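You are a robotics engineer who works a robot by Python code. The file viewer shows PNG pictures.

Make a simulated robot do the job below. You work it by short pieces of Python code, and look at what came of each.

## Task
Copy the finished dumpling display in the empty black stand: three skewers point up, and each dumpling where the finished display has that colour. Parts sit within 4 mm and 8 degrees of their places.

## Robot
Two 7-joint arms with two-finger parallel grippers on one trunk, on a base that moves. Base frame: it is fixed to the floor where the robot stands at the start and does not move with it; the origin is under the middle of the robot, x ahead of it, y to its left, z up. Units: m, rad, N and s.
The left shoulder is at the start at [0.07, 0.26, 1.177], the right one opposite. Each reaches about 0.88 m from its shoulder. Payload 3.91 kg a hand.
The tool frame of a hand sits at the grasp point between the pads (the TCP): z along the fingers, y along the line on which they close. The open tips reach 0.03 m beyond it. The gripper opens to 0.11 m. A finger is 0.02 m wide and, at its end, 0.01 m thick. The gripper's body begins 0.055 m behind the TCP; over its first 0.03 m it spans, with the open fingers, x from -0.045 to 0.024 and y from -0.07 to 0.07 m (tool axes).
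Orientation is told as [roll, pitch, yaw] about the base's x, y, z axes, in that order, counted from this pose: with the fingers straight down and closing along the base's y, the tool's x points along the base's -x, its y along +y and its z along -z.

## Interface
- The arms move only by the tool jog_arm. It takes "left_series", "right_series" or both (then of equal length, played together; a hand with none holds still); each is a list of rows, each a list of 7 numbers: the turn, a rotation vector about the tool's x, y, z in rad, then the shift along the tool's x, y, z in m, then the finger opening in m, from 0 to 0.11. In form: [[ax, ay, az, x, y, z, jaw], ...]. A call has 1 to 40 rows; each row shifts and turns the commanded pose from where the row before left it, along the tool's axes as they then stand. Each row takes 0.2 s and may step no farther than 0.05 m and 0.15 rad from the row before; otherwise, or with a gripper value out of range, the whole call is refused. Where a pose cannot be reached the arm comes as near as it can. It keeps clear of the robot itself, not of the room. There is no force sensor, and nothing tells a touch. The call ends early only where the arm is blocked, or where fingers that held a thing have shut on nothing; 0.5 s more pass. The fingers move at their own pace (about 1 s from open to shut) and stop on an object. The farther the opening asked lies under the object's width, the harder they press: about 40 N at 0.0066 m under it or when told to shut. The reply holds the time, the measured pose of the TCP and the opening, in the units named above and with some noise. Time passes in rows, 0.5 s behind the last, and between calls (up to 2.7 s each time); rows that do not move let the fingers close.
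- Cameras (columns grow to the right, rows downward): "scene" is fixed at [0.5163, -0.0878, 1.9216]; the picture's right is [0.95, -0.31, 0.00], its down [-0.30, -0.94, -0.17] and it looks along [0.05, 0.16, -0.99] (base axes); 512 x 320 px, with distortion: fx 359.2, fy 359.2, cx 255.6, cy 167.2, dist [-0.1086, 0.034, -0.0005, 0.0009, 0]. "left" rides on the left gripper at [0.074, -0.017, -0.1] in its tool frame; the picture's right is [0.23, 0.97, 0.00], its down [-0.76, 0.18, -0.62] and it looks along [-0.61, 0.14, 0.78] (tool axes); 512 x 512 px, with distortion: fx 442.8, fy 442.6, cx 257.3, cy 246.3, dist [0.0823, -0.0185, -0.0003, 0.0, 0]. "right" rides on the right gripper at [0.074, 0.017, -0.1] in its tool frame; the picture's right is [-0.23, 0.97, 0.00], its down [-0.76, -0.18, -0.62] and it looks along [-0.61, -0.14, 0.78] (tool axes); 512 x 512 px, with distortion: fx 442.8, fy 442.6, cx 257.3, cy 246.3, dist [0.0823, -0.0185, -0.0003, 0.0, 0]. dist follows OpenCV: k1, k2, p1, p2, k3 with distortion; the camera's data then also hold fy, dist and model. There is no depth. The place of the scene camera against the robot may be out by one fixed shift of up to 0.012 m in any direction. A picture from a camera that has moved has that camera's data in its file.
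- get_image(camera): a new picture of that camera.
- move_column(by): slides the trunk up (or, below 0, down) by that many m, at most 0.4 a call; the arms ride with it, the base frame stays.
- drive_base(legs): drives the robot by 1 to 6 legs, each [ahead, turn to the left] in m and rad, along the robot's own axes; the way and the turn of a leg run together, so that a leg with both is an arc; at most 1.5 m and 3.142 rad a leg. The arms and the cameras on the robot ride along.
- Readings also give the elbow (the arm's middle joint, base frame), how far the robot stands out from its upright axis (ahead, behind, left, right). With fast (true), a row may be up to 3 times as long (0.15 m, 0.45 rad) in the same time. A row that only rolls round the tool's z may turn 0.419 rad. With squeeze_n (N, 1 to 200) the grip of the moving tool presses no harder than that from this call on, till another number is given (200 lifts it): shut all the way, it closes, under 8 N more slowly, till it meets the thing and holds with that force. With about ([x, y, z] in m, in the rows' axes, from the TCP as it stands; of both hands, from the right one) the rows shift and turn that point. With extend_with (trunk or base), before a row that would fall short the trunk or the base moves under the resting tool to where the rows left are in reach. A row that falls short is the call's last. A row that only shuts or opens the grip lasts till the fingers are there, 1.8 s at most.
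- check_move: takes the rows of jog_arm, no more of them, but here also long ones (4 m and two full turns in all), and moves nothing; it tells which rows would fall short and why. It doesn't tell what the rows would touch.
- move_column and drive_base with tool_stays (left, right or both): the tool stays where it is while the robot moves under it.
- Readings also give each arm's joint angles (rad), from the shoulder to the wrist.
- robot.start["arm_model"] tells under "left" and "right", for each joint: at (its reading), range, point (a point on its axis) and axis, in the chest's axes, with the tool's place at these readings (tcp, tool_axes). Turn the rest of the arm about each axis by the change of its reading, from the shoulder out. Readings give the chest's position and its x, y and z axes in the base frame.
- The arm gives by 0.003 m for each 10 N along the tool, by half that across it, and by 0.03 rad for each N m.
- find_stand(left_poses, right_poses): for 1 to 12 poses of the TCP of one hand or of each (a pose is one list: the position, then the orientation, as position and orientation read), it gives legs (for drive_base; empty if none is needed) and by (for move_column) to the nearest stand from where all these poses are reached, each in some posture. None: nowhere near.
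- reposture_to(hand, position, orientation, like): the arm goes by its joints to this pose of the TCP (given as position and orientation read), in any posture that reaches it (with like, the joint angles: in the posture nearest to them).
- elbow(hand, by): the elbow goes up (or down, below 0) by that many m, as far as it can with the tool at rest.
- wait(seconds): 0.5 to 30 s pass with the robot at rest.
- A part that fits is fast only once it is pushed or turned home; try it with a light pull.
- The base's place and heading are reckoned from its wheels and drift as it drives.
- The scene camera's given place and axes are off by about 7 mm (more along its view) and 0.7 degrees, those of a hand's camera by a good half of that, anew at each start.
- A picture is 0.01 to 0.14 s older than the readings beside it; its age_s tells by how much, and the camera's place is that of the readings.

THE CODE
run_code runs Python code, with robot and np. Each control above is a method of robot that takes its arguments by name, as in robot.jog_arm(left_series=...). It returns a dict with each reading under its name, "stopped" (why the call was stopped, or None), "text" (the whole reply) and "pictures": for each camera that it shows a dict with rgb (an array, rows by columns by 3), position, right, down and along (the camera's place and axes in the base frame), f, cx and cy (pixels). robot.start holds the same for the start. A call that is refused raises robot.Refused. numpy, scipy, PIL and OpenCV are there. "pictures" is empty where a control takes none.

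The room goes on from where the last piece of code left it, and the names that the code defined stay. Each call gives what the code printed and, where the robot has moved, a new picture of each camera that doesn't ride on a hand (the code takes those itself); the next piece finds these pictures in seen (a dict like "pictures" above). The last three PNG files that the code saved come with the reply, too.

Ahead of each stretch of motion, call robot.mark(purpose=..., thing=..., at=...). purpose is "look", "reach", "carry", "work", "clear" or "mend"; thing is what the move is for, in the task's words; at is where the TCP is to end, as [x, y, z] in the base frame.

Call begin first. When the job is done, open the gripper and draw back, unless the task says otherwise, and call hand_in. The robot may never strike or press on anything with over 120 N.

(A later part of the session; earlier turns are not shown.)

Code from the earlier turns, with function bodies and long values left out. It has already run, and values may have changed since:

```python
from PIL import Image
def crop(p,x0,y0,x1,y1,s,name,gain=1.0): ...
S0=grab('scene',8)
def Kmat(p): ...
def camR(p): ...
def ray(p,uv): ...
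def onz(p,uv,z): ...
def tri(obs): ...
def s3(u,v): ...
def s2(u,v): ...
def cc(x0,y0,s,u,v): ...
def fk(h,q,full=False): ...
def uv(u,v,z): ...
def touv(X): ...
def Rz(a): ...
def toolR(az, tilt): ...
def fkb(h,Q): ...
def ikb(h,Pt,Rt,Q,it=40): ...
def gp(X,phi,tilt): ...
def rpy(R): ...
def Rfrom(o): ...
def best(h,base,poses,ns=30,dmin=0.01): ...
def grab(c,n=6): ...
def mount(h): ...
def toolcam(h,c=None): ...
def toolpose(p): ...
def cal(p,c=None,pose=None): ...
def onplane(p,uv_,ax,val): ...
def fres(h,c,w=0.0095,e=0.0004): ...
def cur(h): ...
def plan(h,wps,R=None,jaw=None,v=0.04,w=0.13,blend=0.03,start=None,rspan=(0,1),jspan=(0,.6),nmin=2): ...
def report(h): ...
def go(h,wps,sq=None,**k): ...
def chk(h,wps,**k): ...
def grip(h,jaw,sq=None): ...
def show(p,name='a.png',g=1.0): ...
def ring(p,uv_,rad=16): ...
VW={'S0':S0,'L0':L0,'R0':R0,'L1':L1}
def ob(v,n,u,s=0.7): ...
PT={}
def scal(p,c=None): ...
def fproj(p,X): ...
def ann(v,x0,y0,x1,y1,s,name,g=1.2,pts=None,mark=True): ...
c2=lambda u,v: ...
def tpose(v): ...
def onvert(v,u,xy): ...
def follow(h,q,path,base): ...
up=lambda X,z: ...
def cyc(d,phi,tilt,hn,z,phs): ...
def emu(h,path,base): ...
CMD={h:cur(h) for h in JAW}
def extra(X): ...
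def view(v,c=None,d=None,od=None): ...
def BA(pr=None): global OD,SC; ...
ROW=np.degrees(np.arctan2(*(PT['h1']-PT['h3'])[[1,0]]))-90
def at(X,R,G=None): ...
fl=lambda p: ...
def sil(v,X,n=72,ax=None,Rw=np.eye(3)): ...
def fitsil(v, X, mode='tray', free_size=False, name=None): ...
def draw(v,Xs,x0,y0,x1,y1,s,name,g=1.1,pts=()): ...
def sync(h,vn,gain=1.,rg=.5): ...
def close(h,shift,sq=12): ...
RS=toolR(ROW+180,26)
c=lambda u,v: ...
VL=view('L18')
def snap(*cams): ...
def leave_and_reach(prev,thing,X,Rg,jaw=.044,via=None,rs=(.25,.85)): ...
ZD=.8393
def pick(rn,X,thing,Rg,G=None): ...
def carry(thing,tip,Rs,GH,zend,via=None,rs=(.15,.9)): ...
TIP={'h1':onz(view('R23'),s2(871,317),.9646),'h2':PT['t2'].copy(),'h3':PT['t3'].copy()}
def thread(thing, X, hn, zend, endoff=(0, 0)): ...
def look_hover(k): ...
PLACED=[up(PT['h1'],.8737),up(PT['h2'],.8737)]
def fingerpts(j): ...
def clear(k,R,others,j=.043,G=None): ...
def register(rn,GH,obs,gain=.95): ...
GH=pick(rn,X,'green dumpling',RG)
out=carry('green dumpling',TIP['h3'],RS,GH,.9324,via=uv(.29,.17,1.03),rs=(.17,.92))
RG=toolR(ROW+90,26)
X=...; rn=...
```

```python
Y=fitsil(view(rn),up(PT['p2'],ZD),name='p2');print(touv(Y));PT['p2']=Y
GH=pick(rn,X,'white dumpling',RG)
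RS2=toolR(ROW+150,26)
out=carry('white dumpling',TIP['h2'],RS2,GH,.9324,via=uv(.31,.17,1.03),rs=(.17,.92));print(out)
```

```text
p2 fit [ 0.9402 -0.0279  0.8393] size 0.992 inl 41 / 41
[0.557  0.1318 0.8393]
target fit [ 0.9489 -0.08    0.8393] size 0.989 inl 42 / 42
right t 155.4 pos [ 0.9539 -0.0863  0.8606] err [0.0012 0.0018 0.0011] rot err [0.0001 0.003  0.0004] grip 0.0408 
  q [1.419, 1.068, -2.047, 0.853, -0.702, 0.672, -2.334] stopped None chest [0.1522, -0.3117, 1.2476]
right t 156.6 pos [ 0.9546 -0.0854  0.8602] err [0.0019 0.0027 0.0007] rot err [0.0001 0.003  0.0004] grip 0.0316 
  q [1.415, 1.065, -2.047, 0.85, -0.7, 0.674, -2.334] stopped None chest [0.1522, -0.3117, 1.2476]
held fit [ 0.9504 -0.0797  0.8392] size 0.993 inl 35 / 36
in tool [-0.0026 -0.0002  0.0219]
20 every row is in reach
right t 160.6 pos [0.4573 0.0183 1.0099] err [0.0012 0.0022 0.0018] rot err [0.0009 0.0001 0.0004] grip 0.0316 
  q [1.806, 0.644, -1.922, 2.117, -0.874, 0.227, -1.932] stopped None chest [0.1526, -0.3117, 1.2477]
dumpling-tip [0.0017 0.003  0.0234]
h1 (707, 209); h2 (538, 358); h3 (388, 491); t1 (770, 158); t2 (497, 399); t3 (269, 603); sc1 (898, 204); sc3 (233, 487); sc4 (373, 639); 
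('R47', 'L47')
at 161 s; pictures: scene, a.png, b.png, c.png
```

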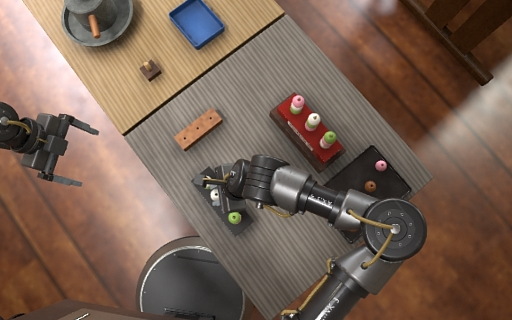

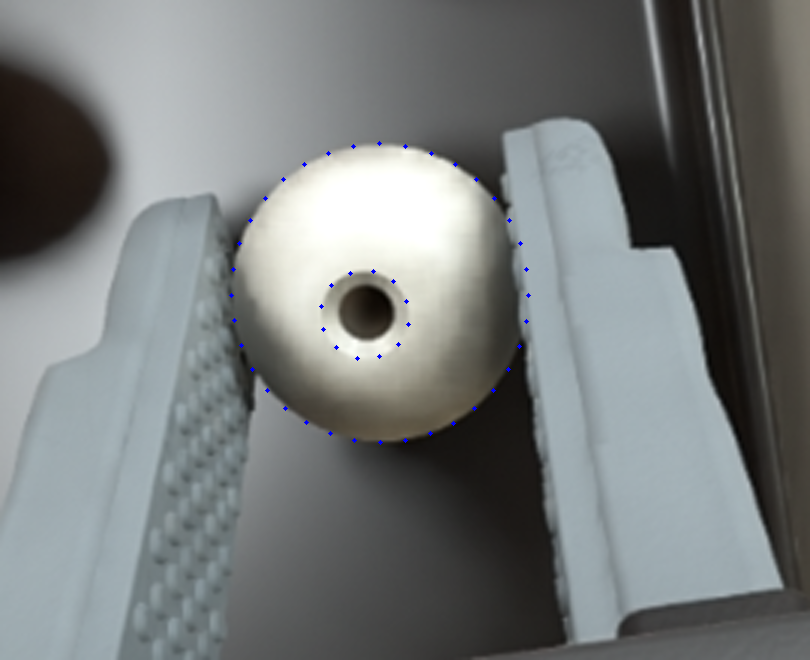

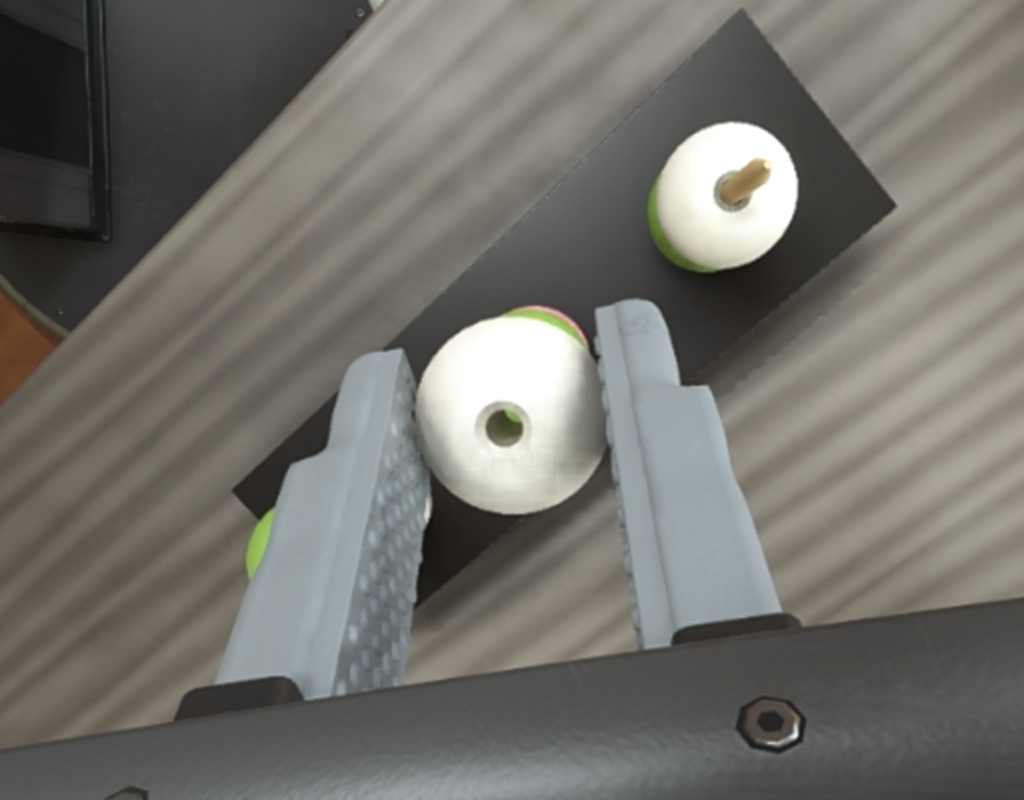

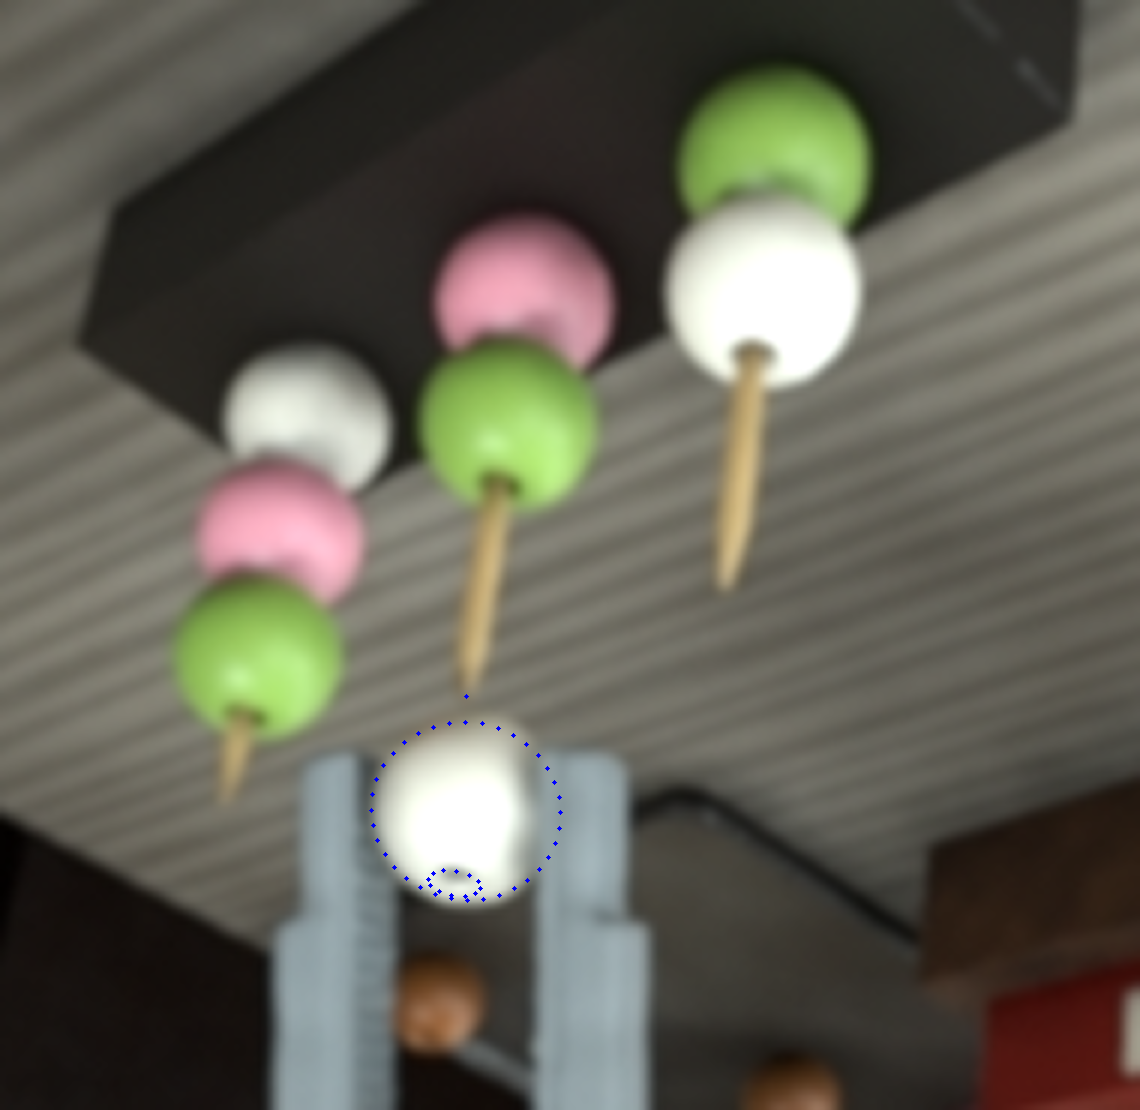

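```python
X=register('R47',GH,{'sc3':(230,490),'sc1':(898,205),'sc2':(744,7),'tiph1':(767,164)});print(X-TIP['h2'])
print('tip1',onz(view('R47'),s2(767,164),.9646)-PT['h1'])
if np.linalg.norm((X-TIP['h2'])[:2])<.0045: print(thread('white dumpling',X,'h2',.9324,endoff=(0,-.0002)))
```

```text
reg [array([-0.0005,  0.0012,  0.    ]), array([-0.0002,  0.0001,  0.    ]), array([-0.0008,  0.0003,  0.    ]), array([-0.0003,  0.0015,  0.    ])]
[0.0013 0.0037 0.0234]
tip1 [ 0.0004 -0.0005  0.1055]
right t 162.5 pos [0.4562 0.0137 0.9526] err [0.0011 0.0036 0.0001] rot err [ 0.0027 -0.0002 -0.0025] grip 0.0316 
  q [1.682, 0.637, -1.958, 2.089, -0.836, 0.115, -2.009] stopped None chest [0.1521, -0.3115, 1.2477]
h1 (764, 183); h2 (549, 372); h3 (363, 535); sc1 (1013, 175); sc3 (171, 530); sc4 (346, 715); toph1 (927, 77); toph2 (500, 448); toph3 (170, 732); 
('R48', 'L48')
at 163 s; pictures: scene, b.png, c.png
```

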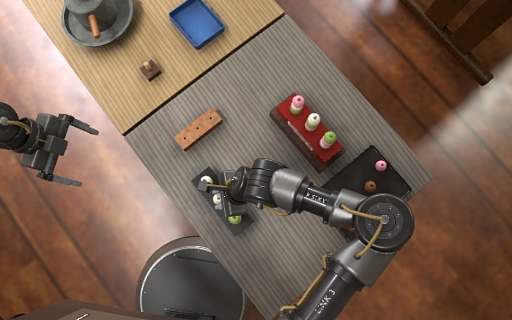

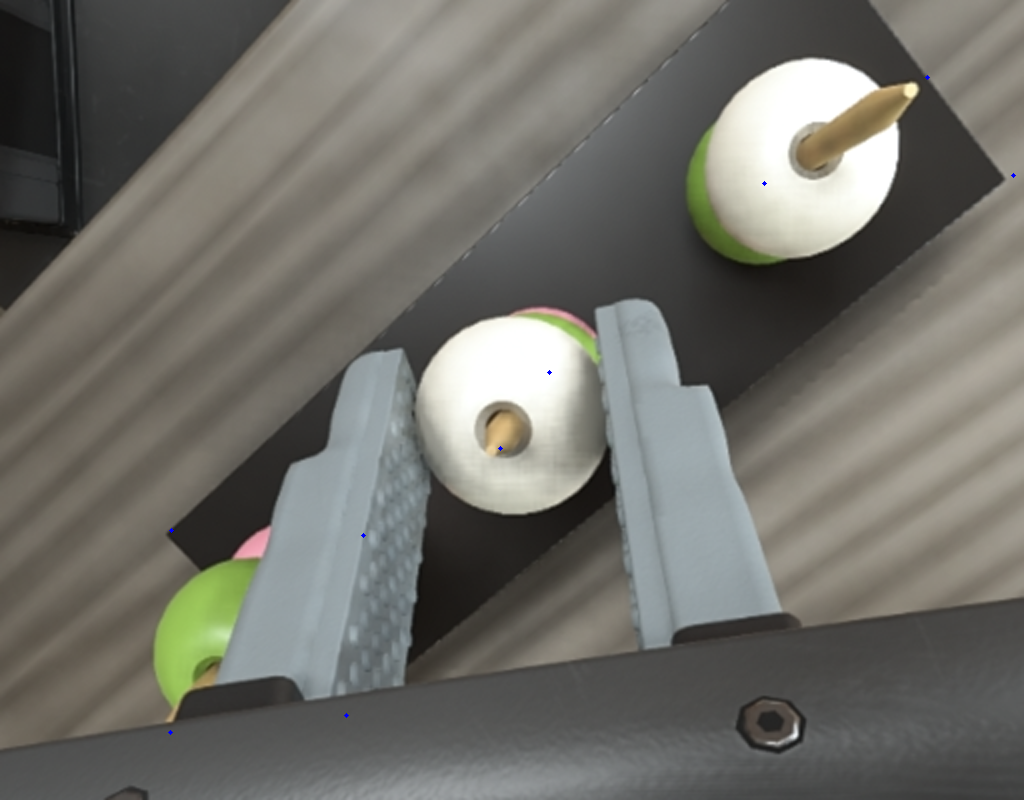

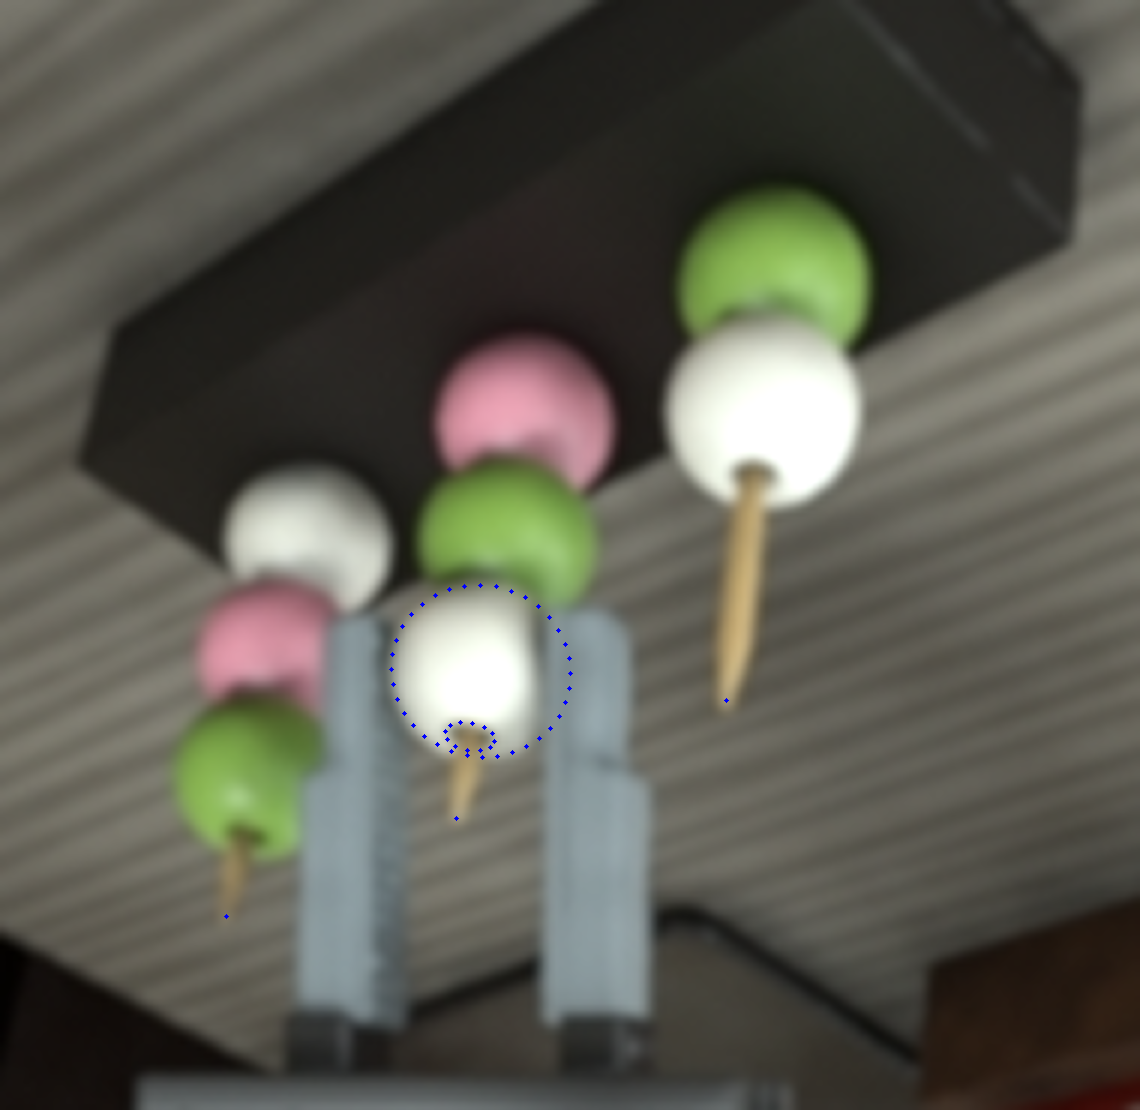

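```python
PLACED.append(up(PT['h2'],.9324));TIP['h1']=up(PT['h1']+[.0005,0,0],.9646)
CMD['right']=(CMD['right'][0]+[.001,.003,.0004],CMD['right'][1])
RG=toolR(ROW+2,26)
if leave_and_reach('white dumpling','pink dumpling',up(PT['p2'],ZD),RG,jaw=.042,via=uv(.35,.15,1.04),rs=(.12,.86)): rn,X=look_hover('p2')
```

```text
right t 163.1 pos [0.4562 0.014  0.9524] err [ 0.0001  0.0009 -0.0005] rot err [ 0.0027 -0.0002 -0.0025] grip 0.0426 
  q [1.681, 0.637, -1.958, 2.089, -0.836, 0.115, -2.011] stopped None chest [0.1521, -0.3116, 1.2477]
31 every row is in reach
right t 169.3 pos [ 0.932  -0.0329  0.8966] err [-0.0002 -0.0015  0.0011] rot err [-0.0011  0.0004 -0.0045] grip 0.0426 
  q [1.621, 1.011, -2.1, 1.368, -0.888, -0.281, -0.492] stopped None chest [0.1525, -0.3115, 1.2474]
p2 fit [ 0.9403 -0.0268  0.8393] size 0.99 inl 43 / 43
shift [0.0002 0.001  0.    ]
at 169 s; pictures: scene, a.png, b.png, c.png
```

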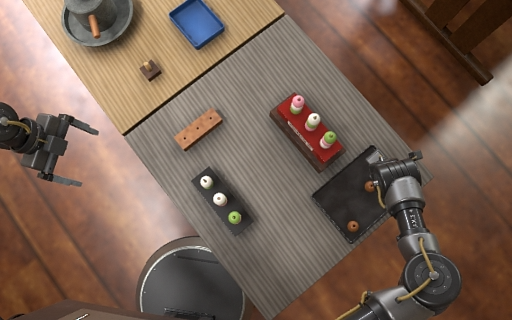

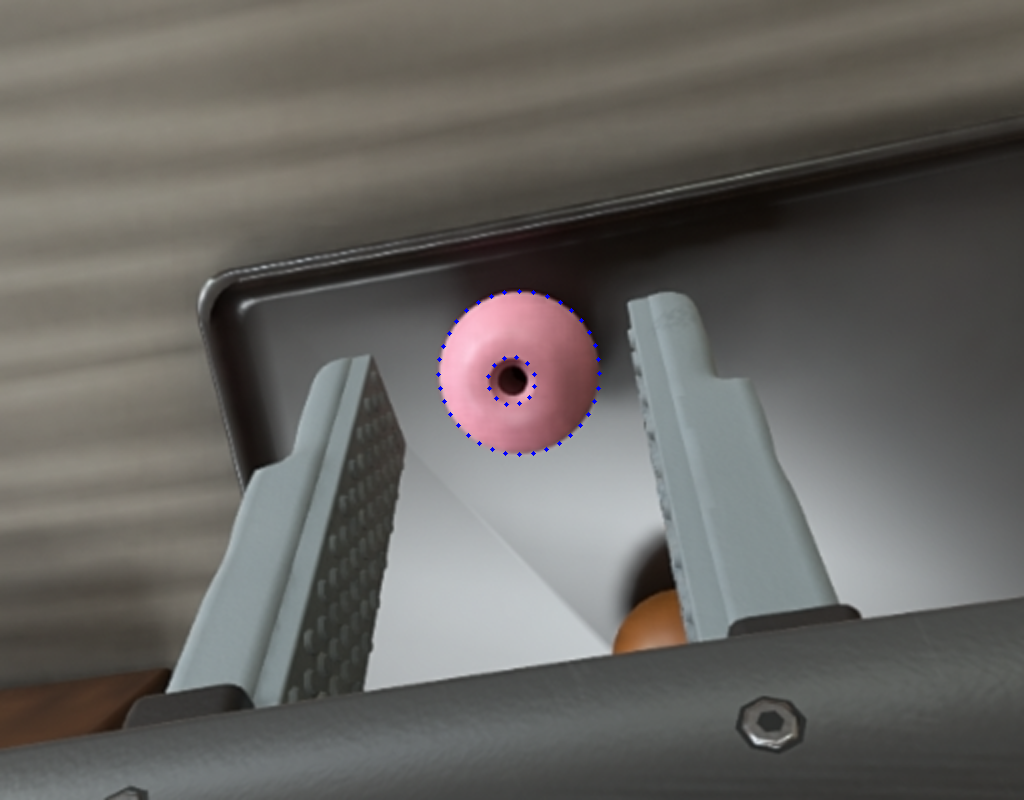

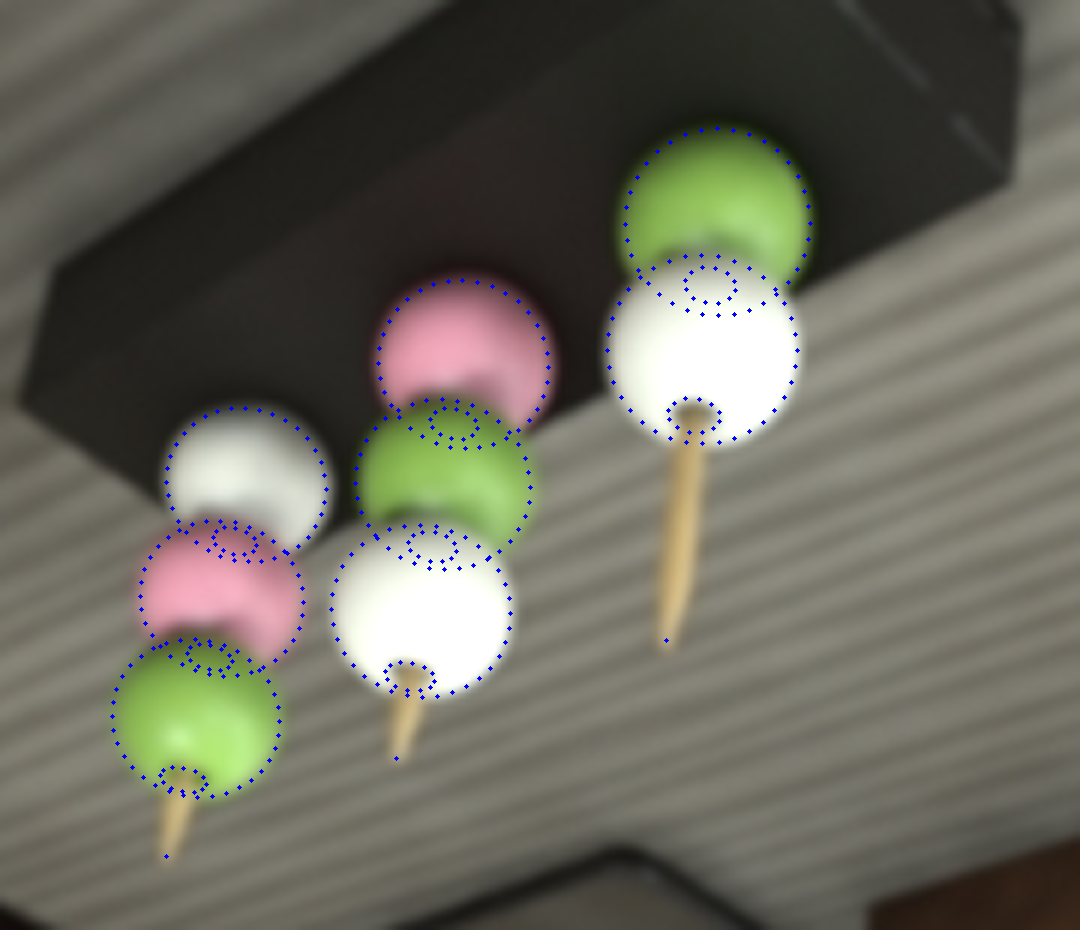

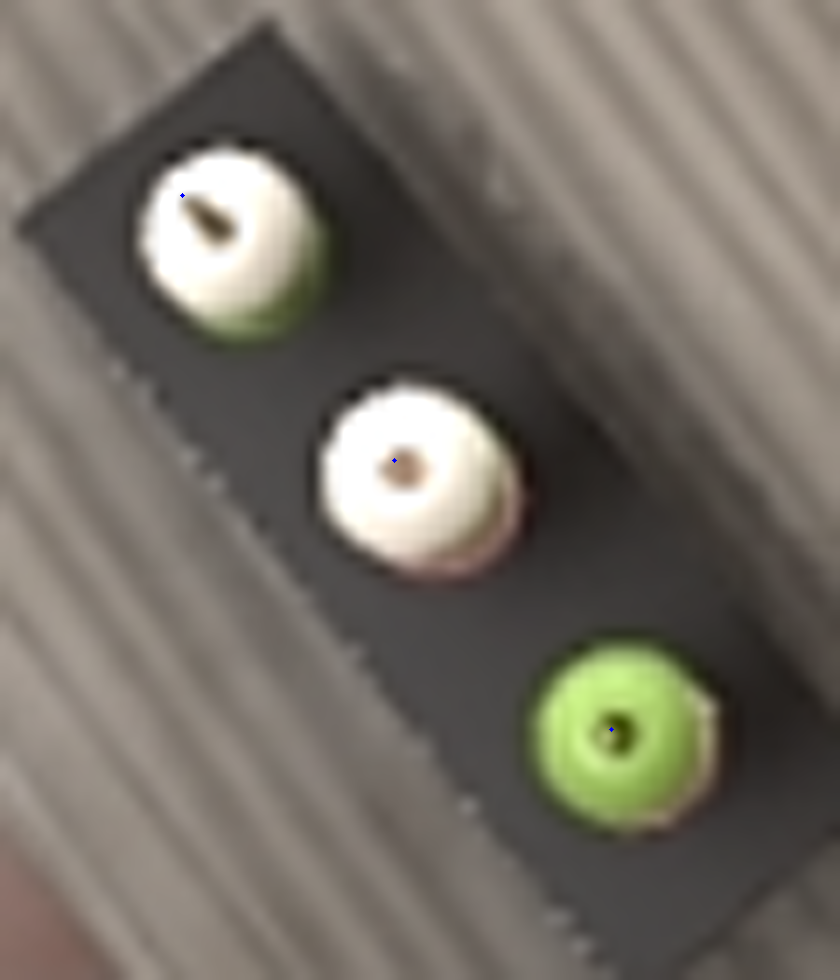

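```python
GH=pick(rn,X,'pink dumpling',RG)
RS3=toolR(ROW+105,26)
out=carry('pink dumpling',TIP['h1'],RS3,GH,.9324,via=uv(.31,.17,1.035),rs=(.17,.85));print(out)
```

```text
target fit [ 0.9401 -0.0269  0.8393] size 0.999 inl 43 / 43
right t 170.5 pos [ 0.9329 -0.029   0.859 ] err [ 0.0001  0.0014 -0.0005] rot err [-0.002   0.0022 -0.0035] grip 0.0426 
  q [1.529, 0.976, -2.1, 1.297, -0.803, -0.278, -0.508] stopped None chest [0.1524, -0.3116, 1.2474]
right t 171.7 pos [ 0.9339 -0.03    0.8599] err [0.0011 0.0004 0.0004] rot err [-0.002   0.0022 -0.0035] grip 0.0312 
  q [1.529, 0.974, -2.098, 1.297, -0.805, -0.278, -0.508] stopped None chest [0.1523, -0.3117, 1.2474]
held fit [ 0.9407 -0.0264  0.8392] size 0.998 inl 29 / 31
in tool [-0.0012 -0.0002  0.0222]
27 every row is in reach
right t 176.8 pos [0.432  0.0687 1.0063] err [ 0.0012  0.0006 -0.0015] rot err [-0.0014 -0.0044 -0.003 ] grip 0.0311 
  q [1.787, 0.508, -1.885, 2.19, -0.915, -0.209, -1.028] stopped None chest [0.1522, -0.3117, 1.2472]
dumpling-tip [ 0.0003 -0.0006  0.0213]
h1 (552, 350); h2 (538, 552); h3 (526, 736); t1 (519, 391); t2 (500, 701); sc1 (682, 219); 
('R51', 'L51')
at 177 s; pictures: scene, a.png, b.png, c.png
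```

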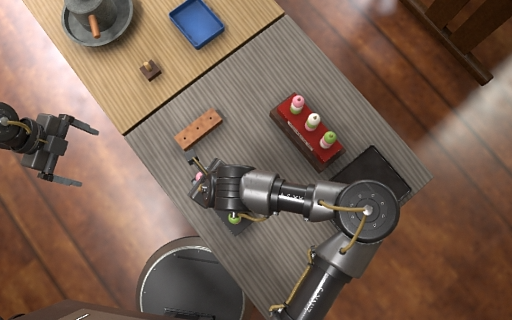

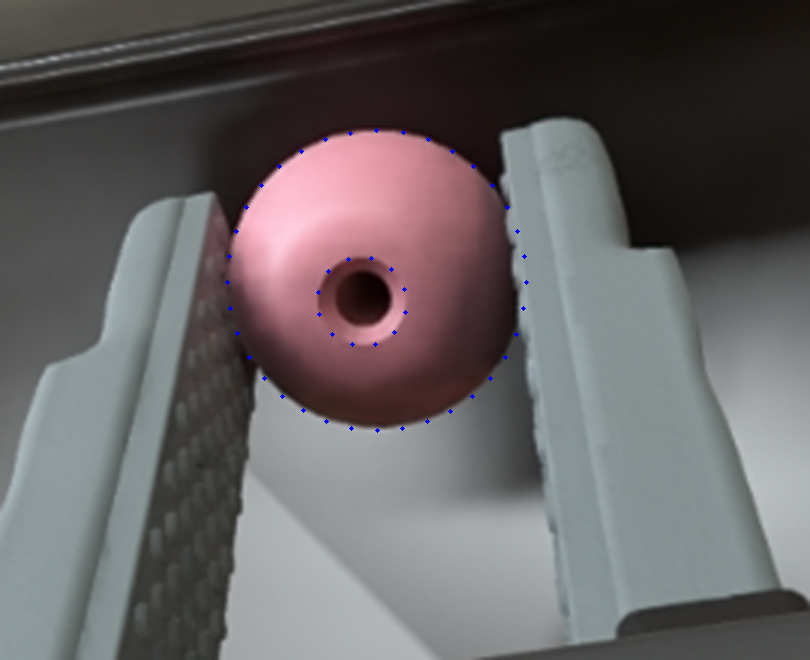

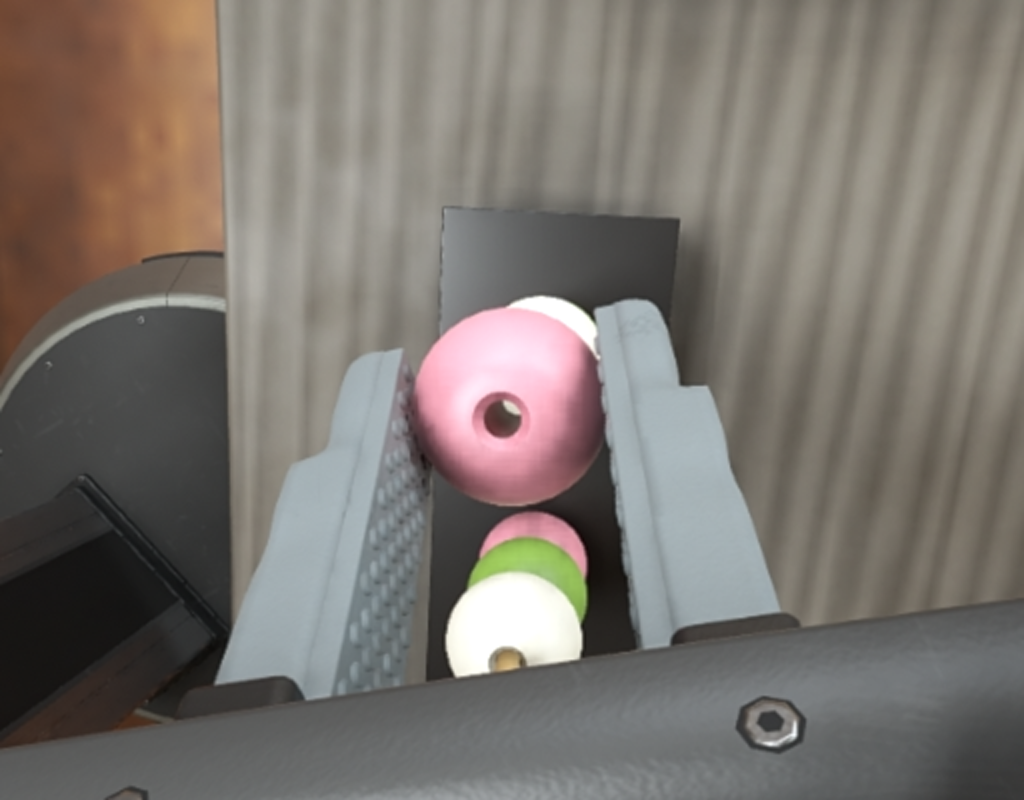

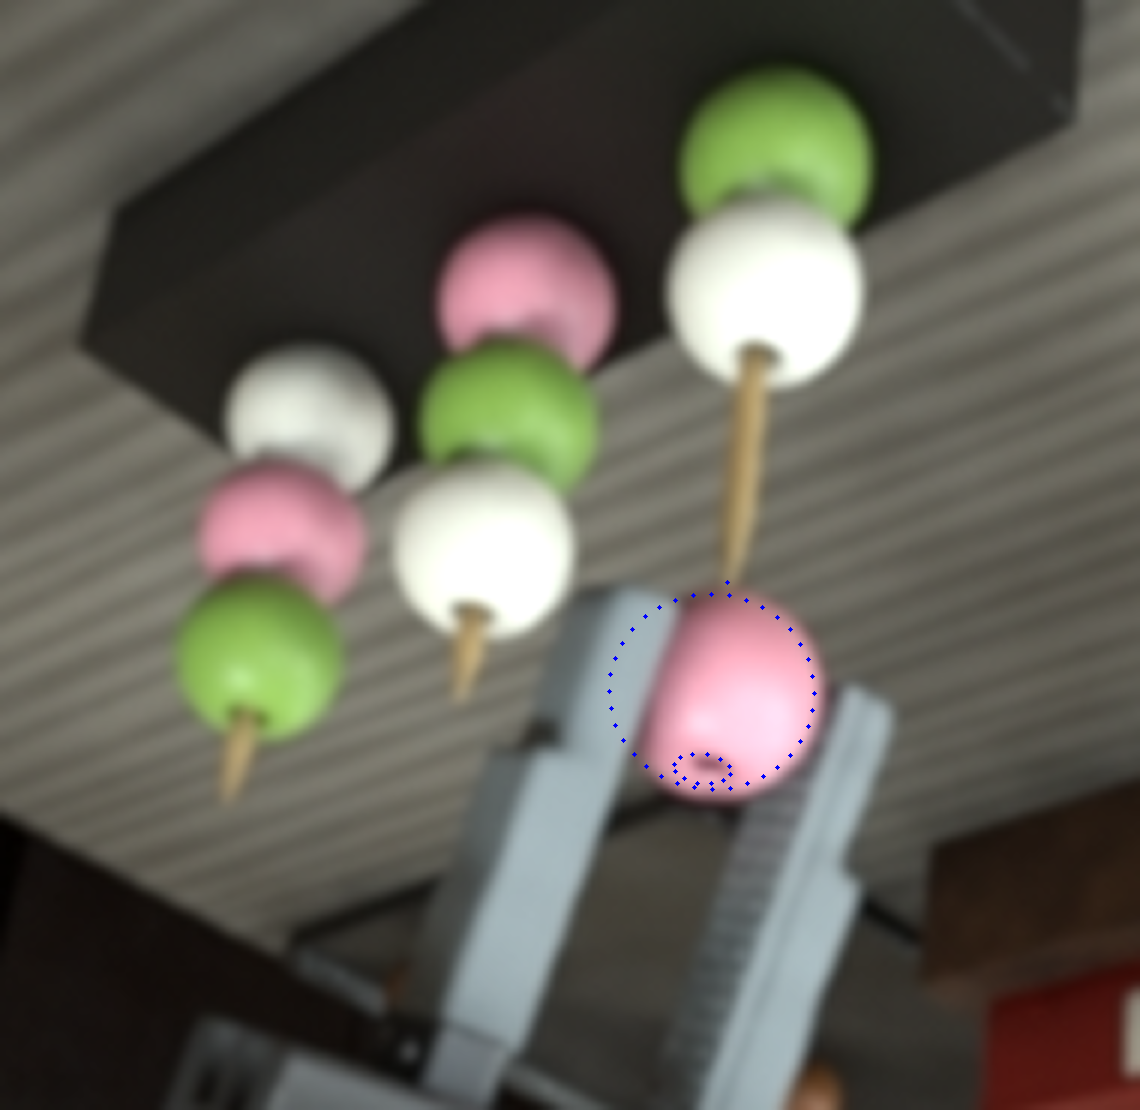

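```python
X=register('R51',GH,{'sc1':(681,218),'sc2':(442,205)});print(X-TIP['h1'])
if np.linalg.norm((X-TIP['h1'])[:2])<.003: print(thread('pink dumpling',X,'h1',.9324))
```

```text
reg [array([ 0.0003, -0.0001,  0.    ]), array([0.0009, 0.0003, 0.    ])]
[ 0.0008 -0.0005  0.0213]
right t 178.9 pos [0.4307 0.0697 0.9528] err [ 0.0013  0.0011 -0.0015] rot err [-0.0017 -0.0058 -0.0025] grip 0.0311 
  q [1.658, 0.499, -1.92, 2.136, -0.866, -0.314, -1.127] stopped None chest [0.1529, -0.3111, 1.2484]
h1 (544, 374); h2 (529, 619); sc1 (705, 213); toph1 (493, 453); 
('R52', 'L52')
at 179 s; pictures: scene, b.png, c.png
```

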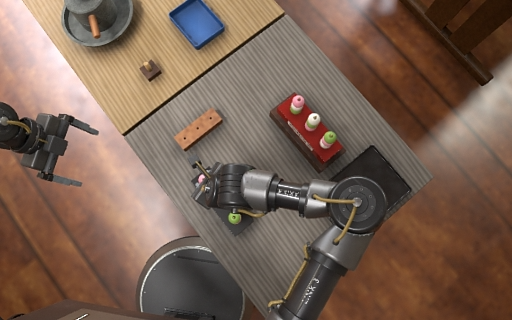

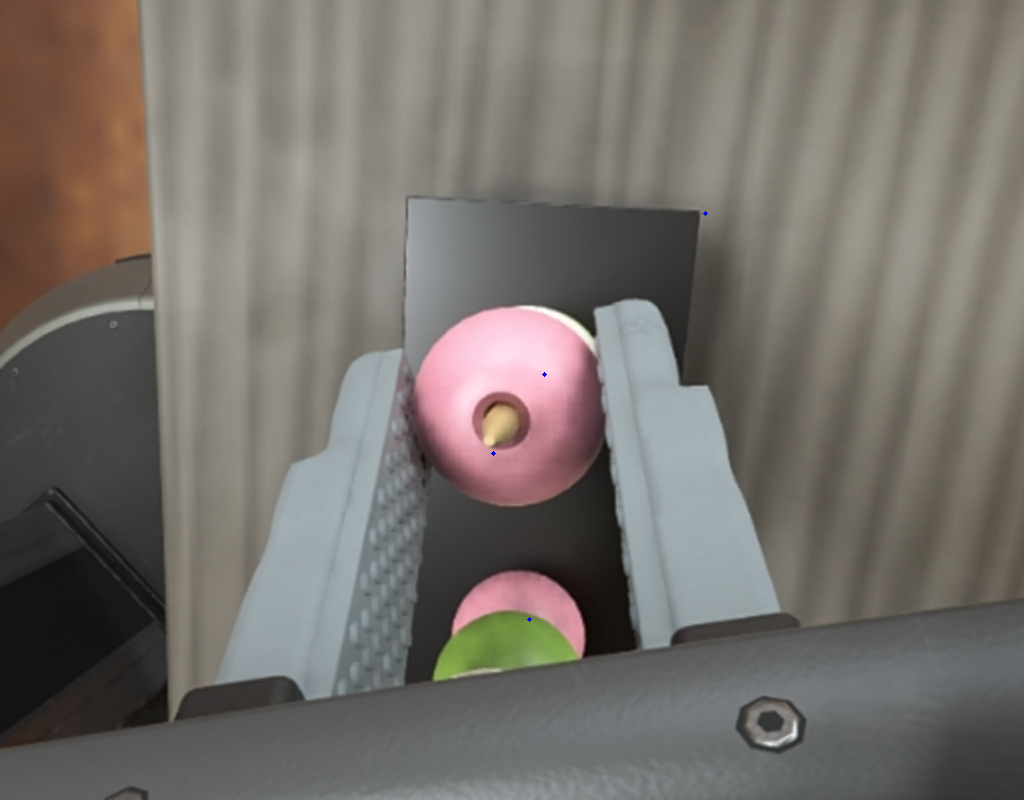

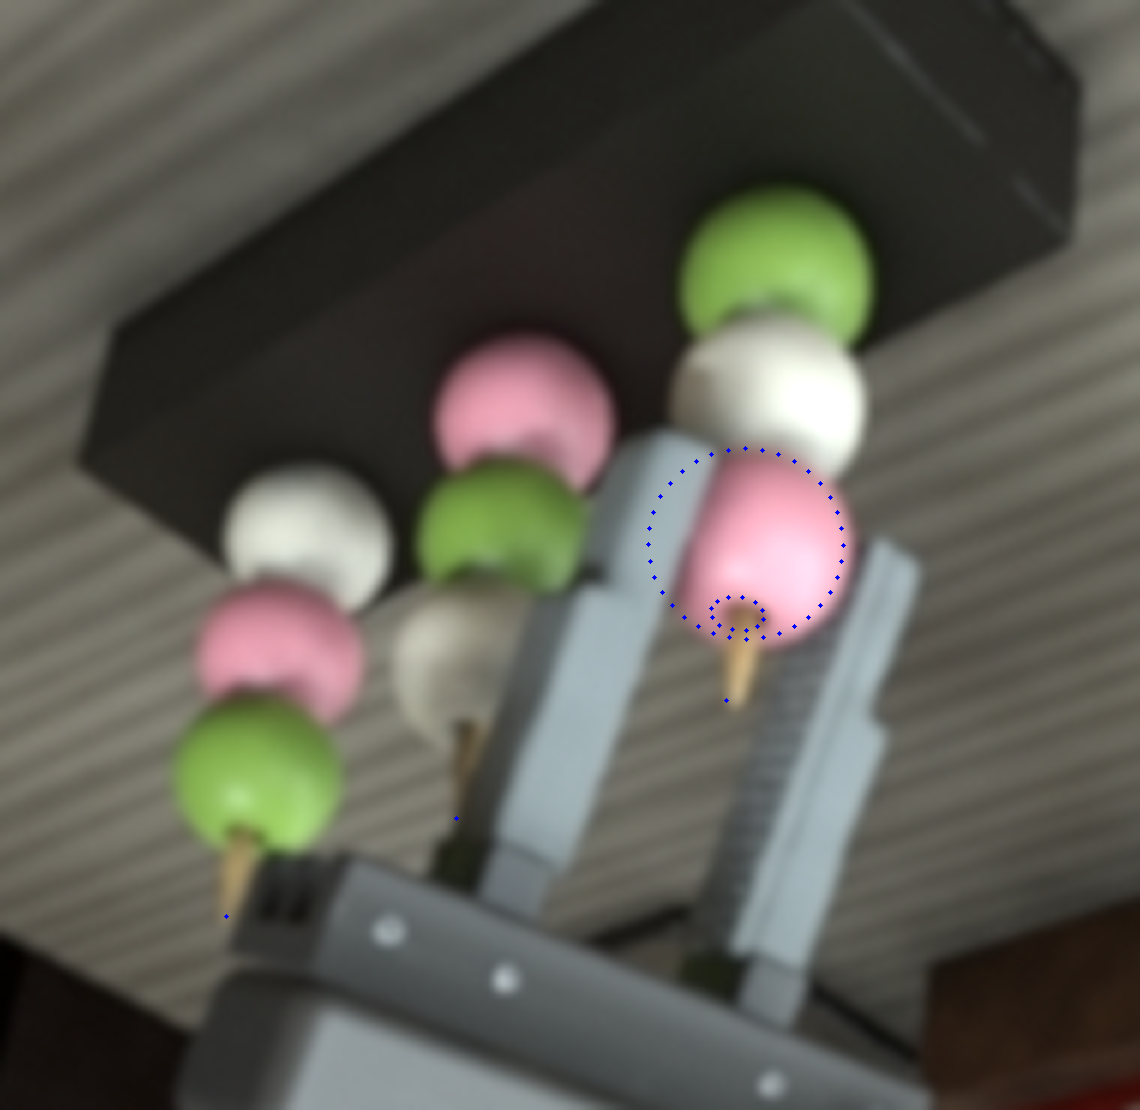

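```python
PLACED.append(up(PT['h1'],.9324))
p=CMD['right'][0];end=uv(.2,.2,1.14);wp=[up(p,1.06),end]
t=chk('right',wp,blend=.04)
robot.mark(purpose='clear',thing='pink dumpling',at=fl(end))
grip('right',.05)
if 'every row' in t: go('right',wp,blend=.04,jaw=.11,jspan=(.25,1))
rn,ln,sn=snap('right','left','scene')
draw(dict(VL,rgb=VW[ln]['rgb']),PLACED,150,80,330,235,6,'b.png',pts=[up(PT[h],.9646) for h in TIP])
Image.fromarray(np.clip(VW[ln]['rgb'][20:360,130:470]*1.15,0,255).astype(np.uint8)).rotate(180).resize((1020,1020),Image.LANCZOS).save('a.png')
draw(view(sn),PLACED[-3:],170,80,420,250,5,'c.png')
d=np.abs(VW[sn]['rgb']/VW[sn]['rgb'][80:175,265:350].mean()-S0['rgb']/S0['rgb'][80:175,265:350].mean())[80:175,265:350];print('model change',d.mean(),d.max())
```

```text
11 every row is in reach
right t 179.6 pos [0.4307 0.0699 0.9527] err [ 0.0013  0.0013 -0.0016] rot err [-0.0017 -0.0024 -0.0022] grip 0.0502 
  q [1.658, 0.499, -1.92, 2.136, -0.864, -0.314, -1.127] stopped None chest [0.1528, -0.3111, 1.2484]
right t 182.1 pos [ 0.5848 -0.0966  1.1381] err [ 0.0017 -0.0007 -0.0019] rot err [-0.0009  0.0016 -0.0039] grip 0.1095 
  q [2.248, 1.223, -1.803, 2.477, -1.171, 0.356, -1.248] stopped None chest [0.1532, -0.3117, 1.2458]
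model change 0.030271669637354347 0.24505439544065066
at 182 s; pictures: scene, b.png, a.png, c.png
```

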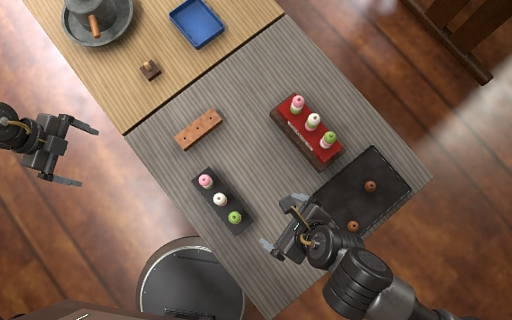

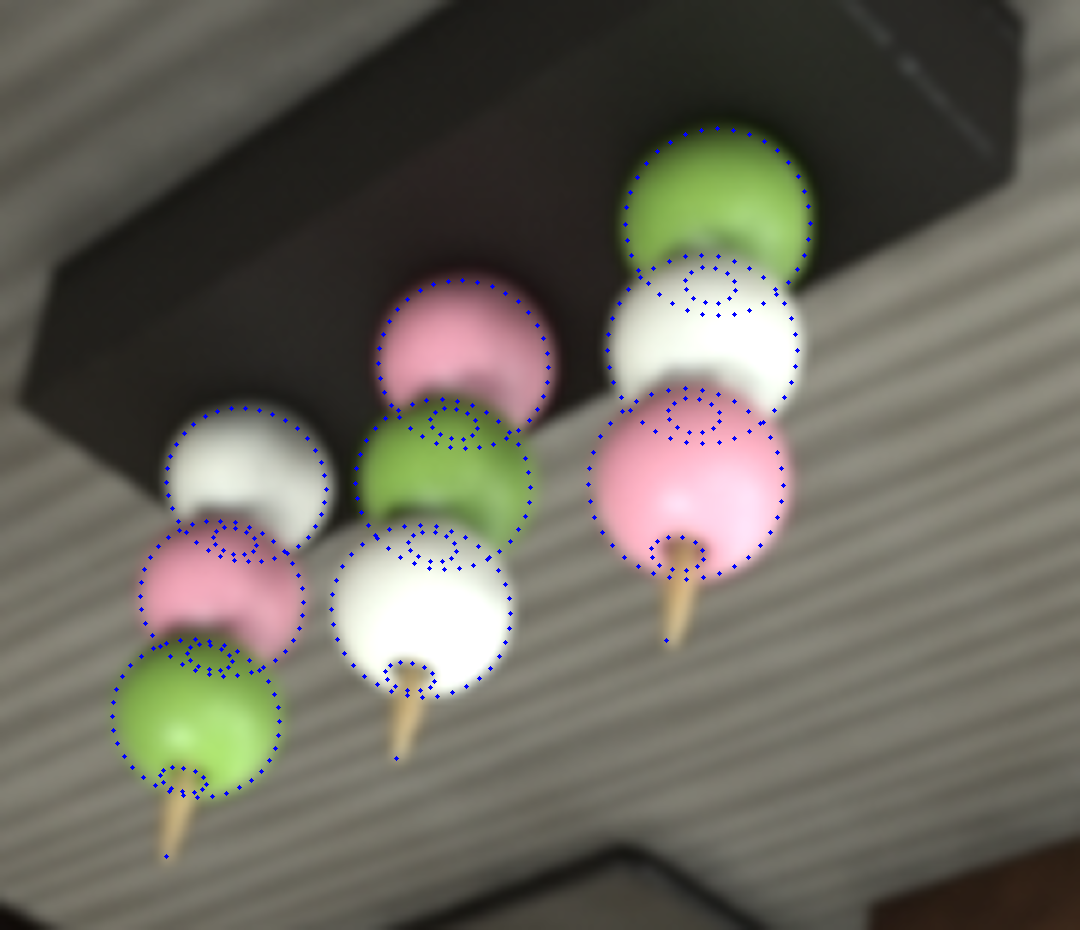

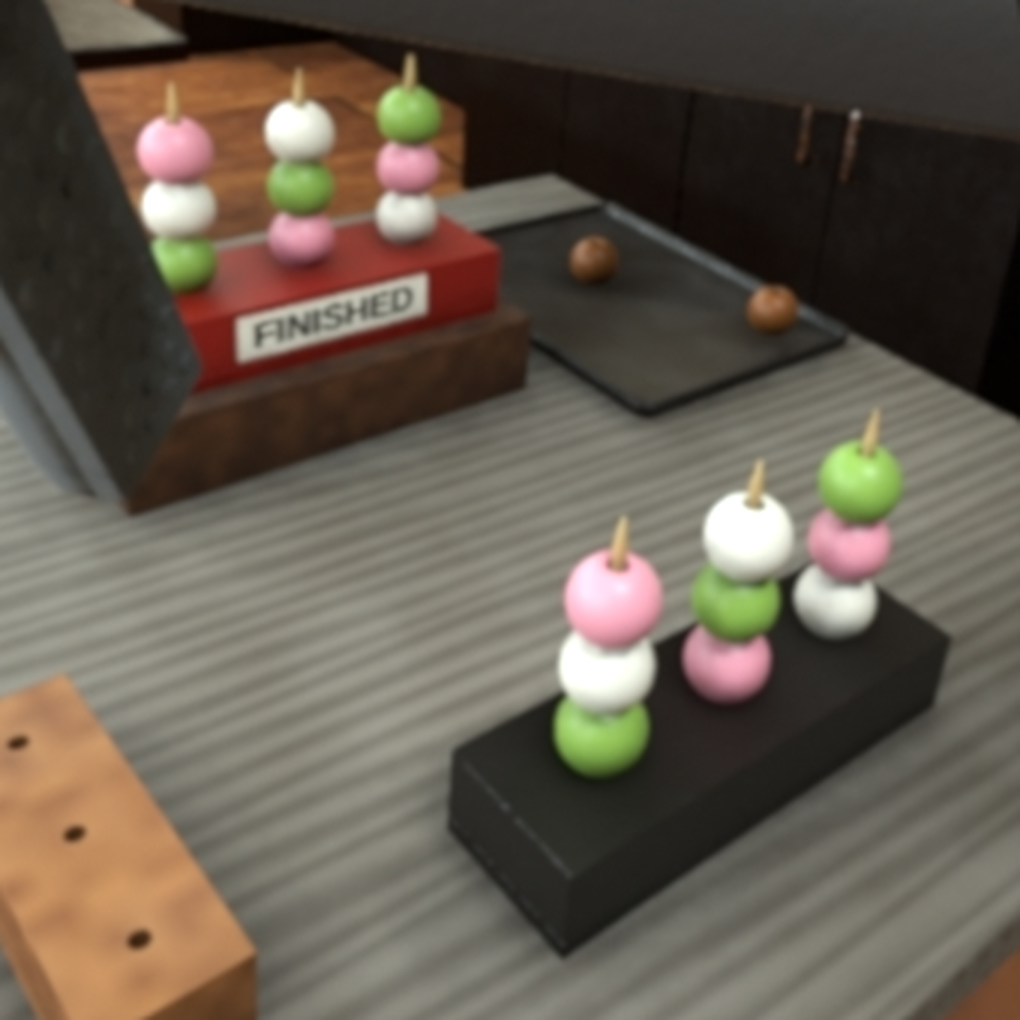

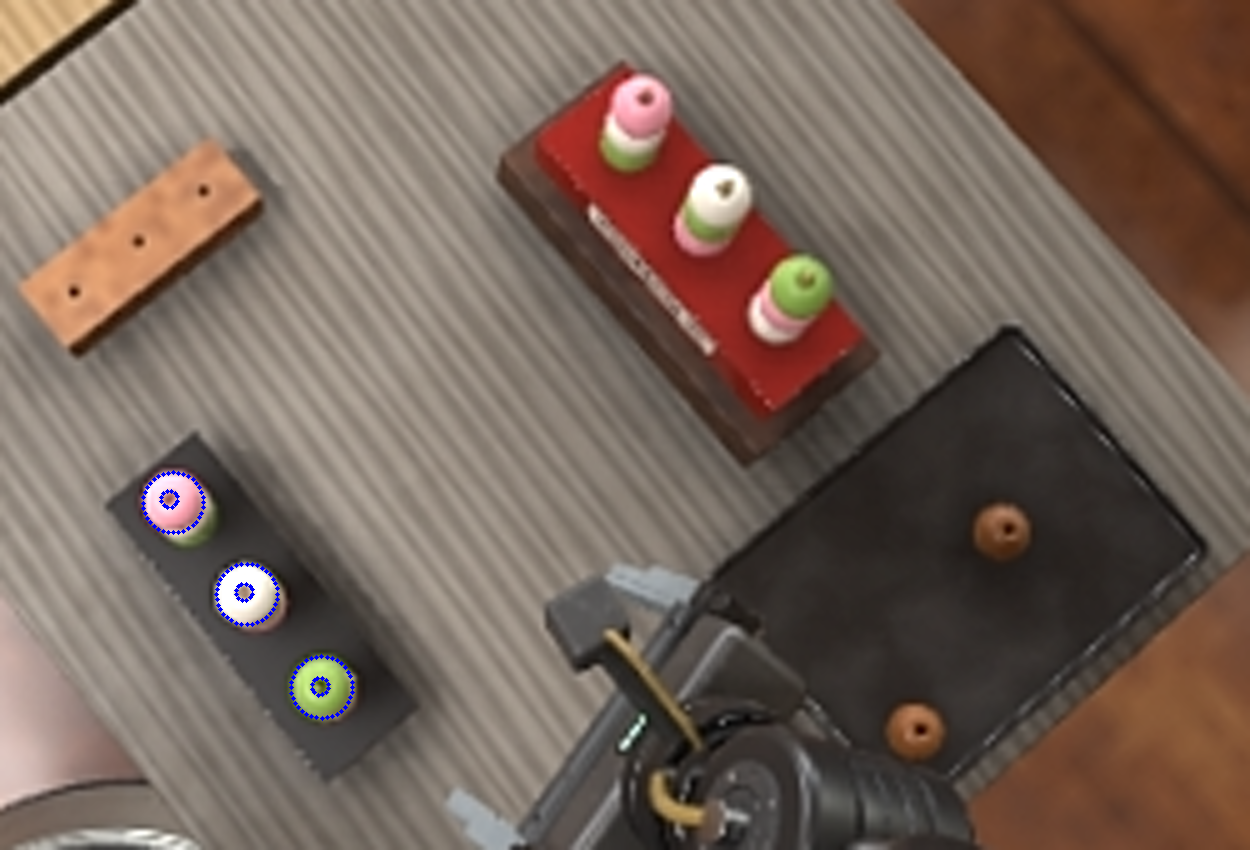

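Request:
hand_in()

```text
Handed in.
```

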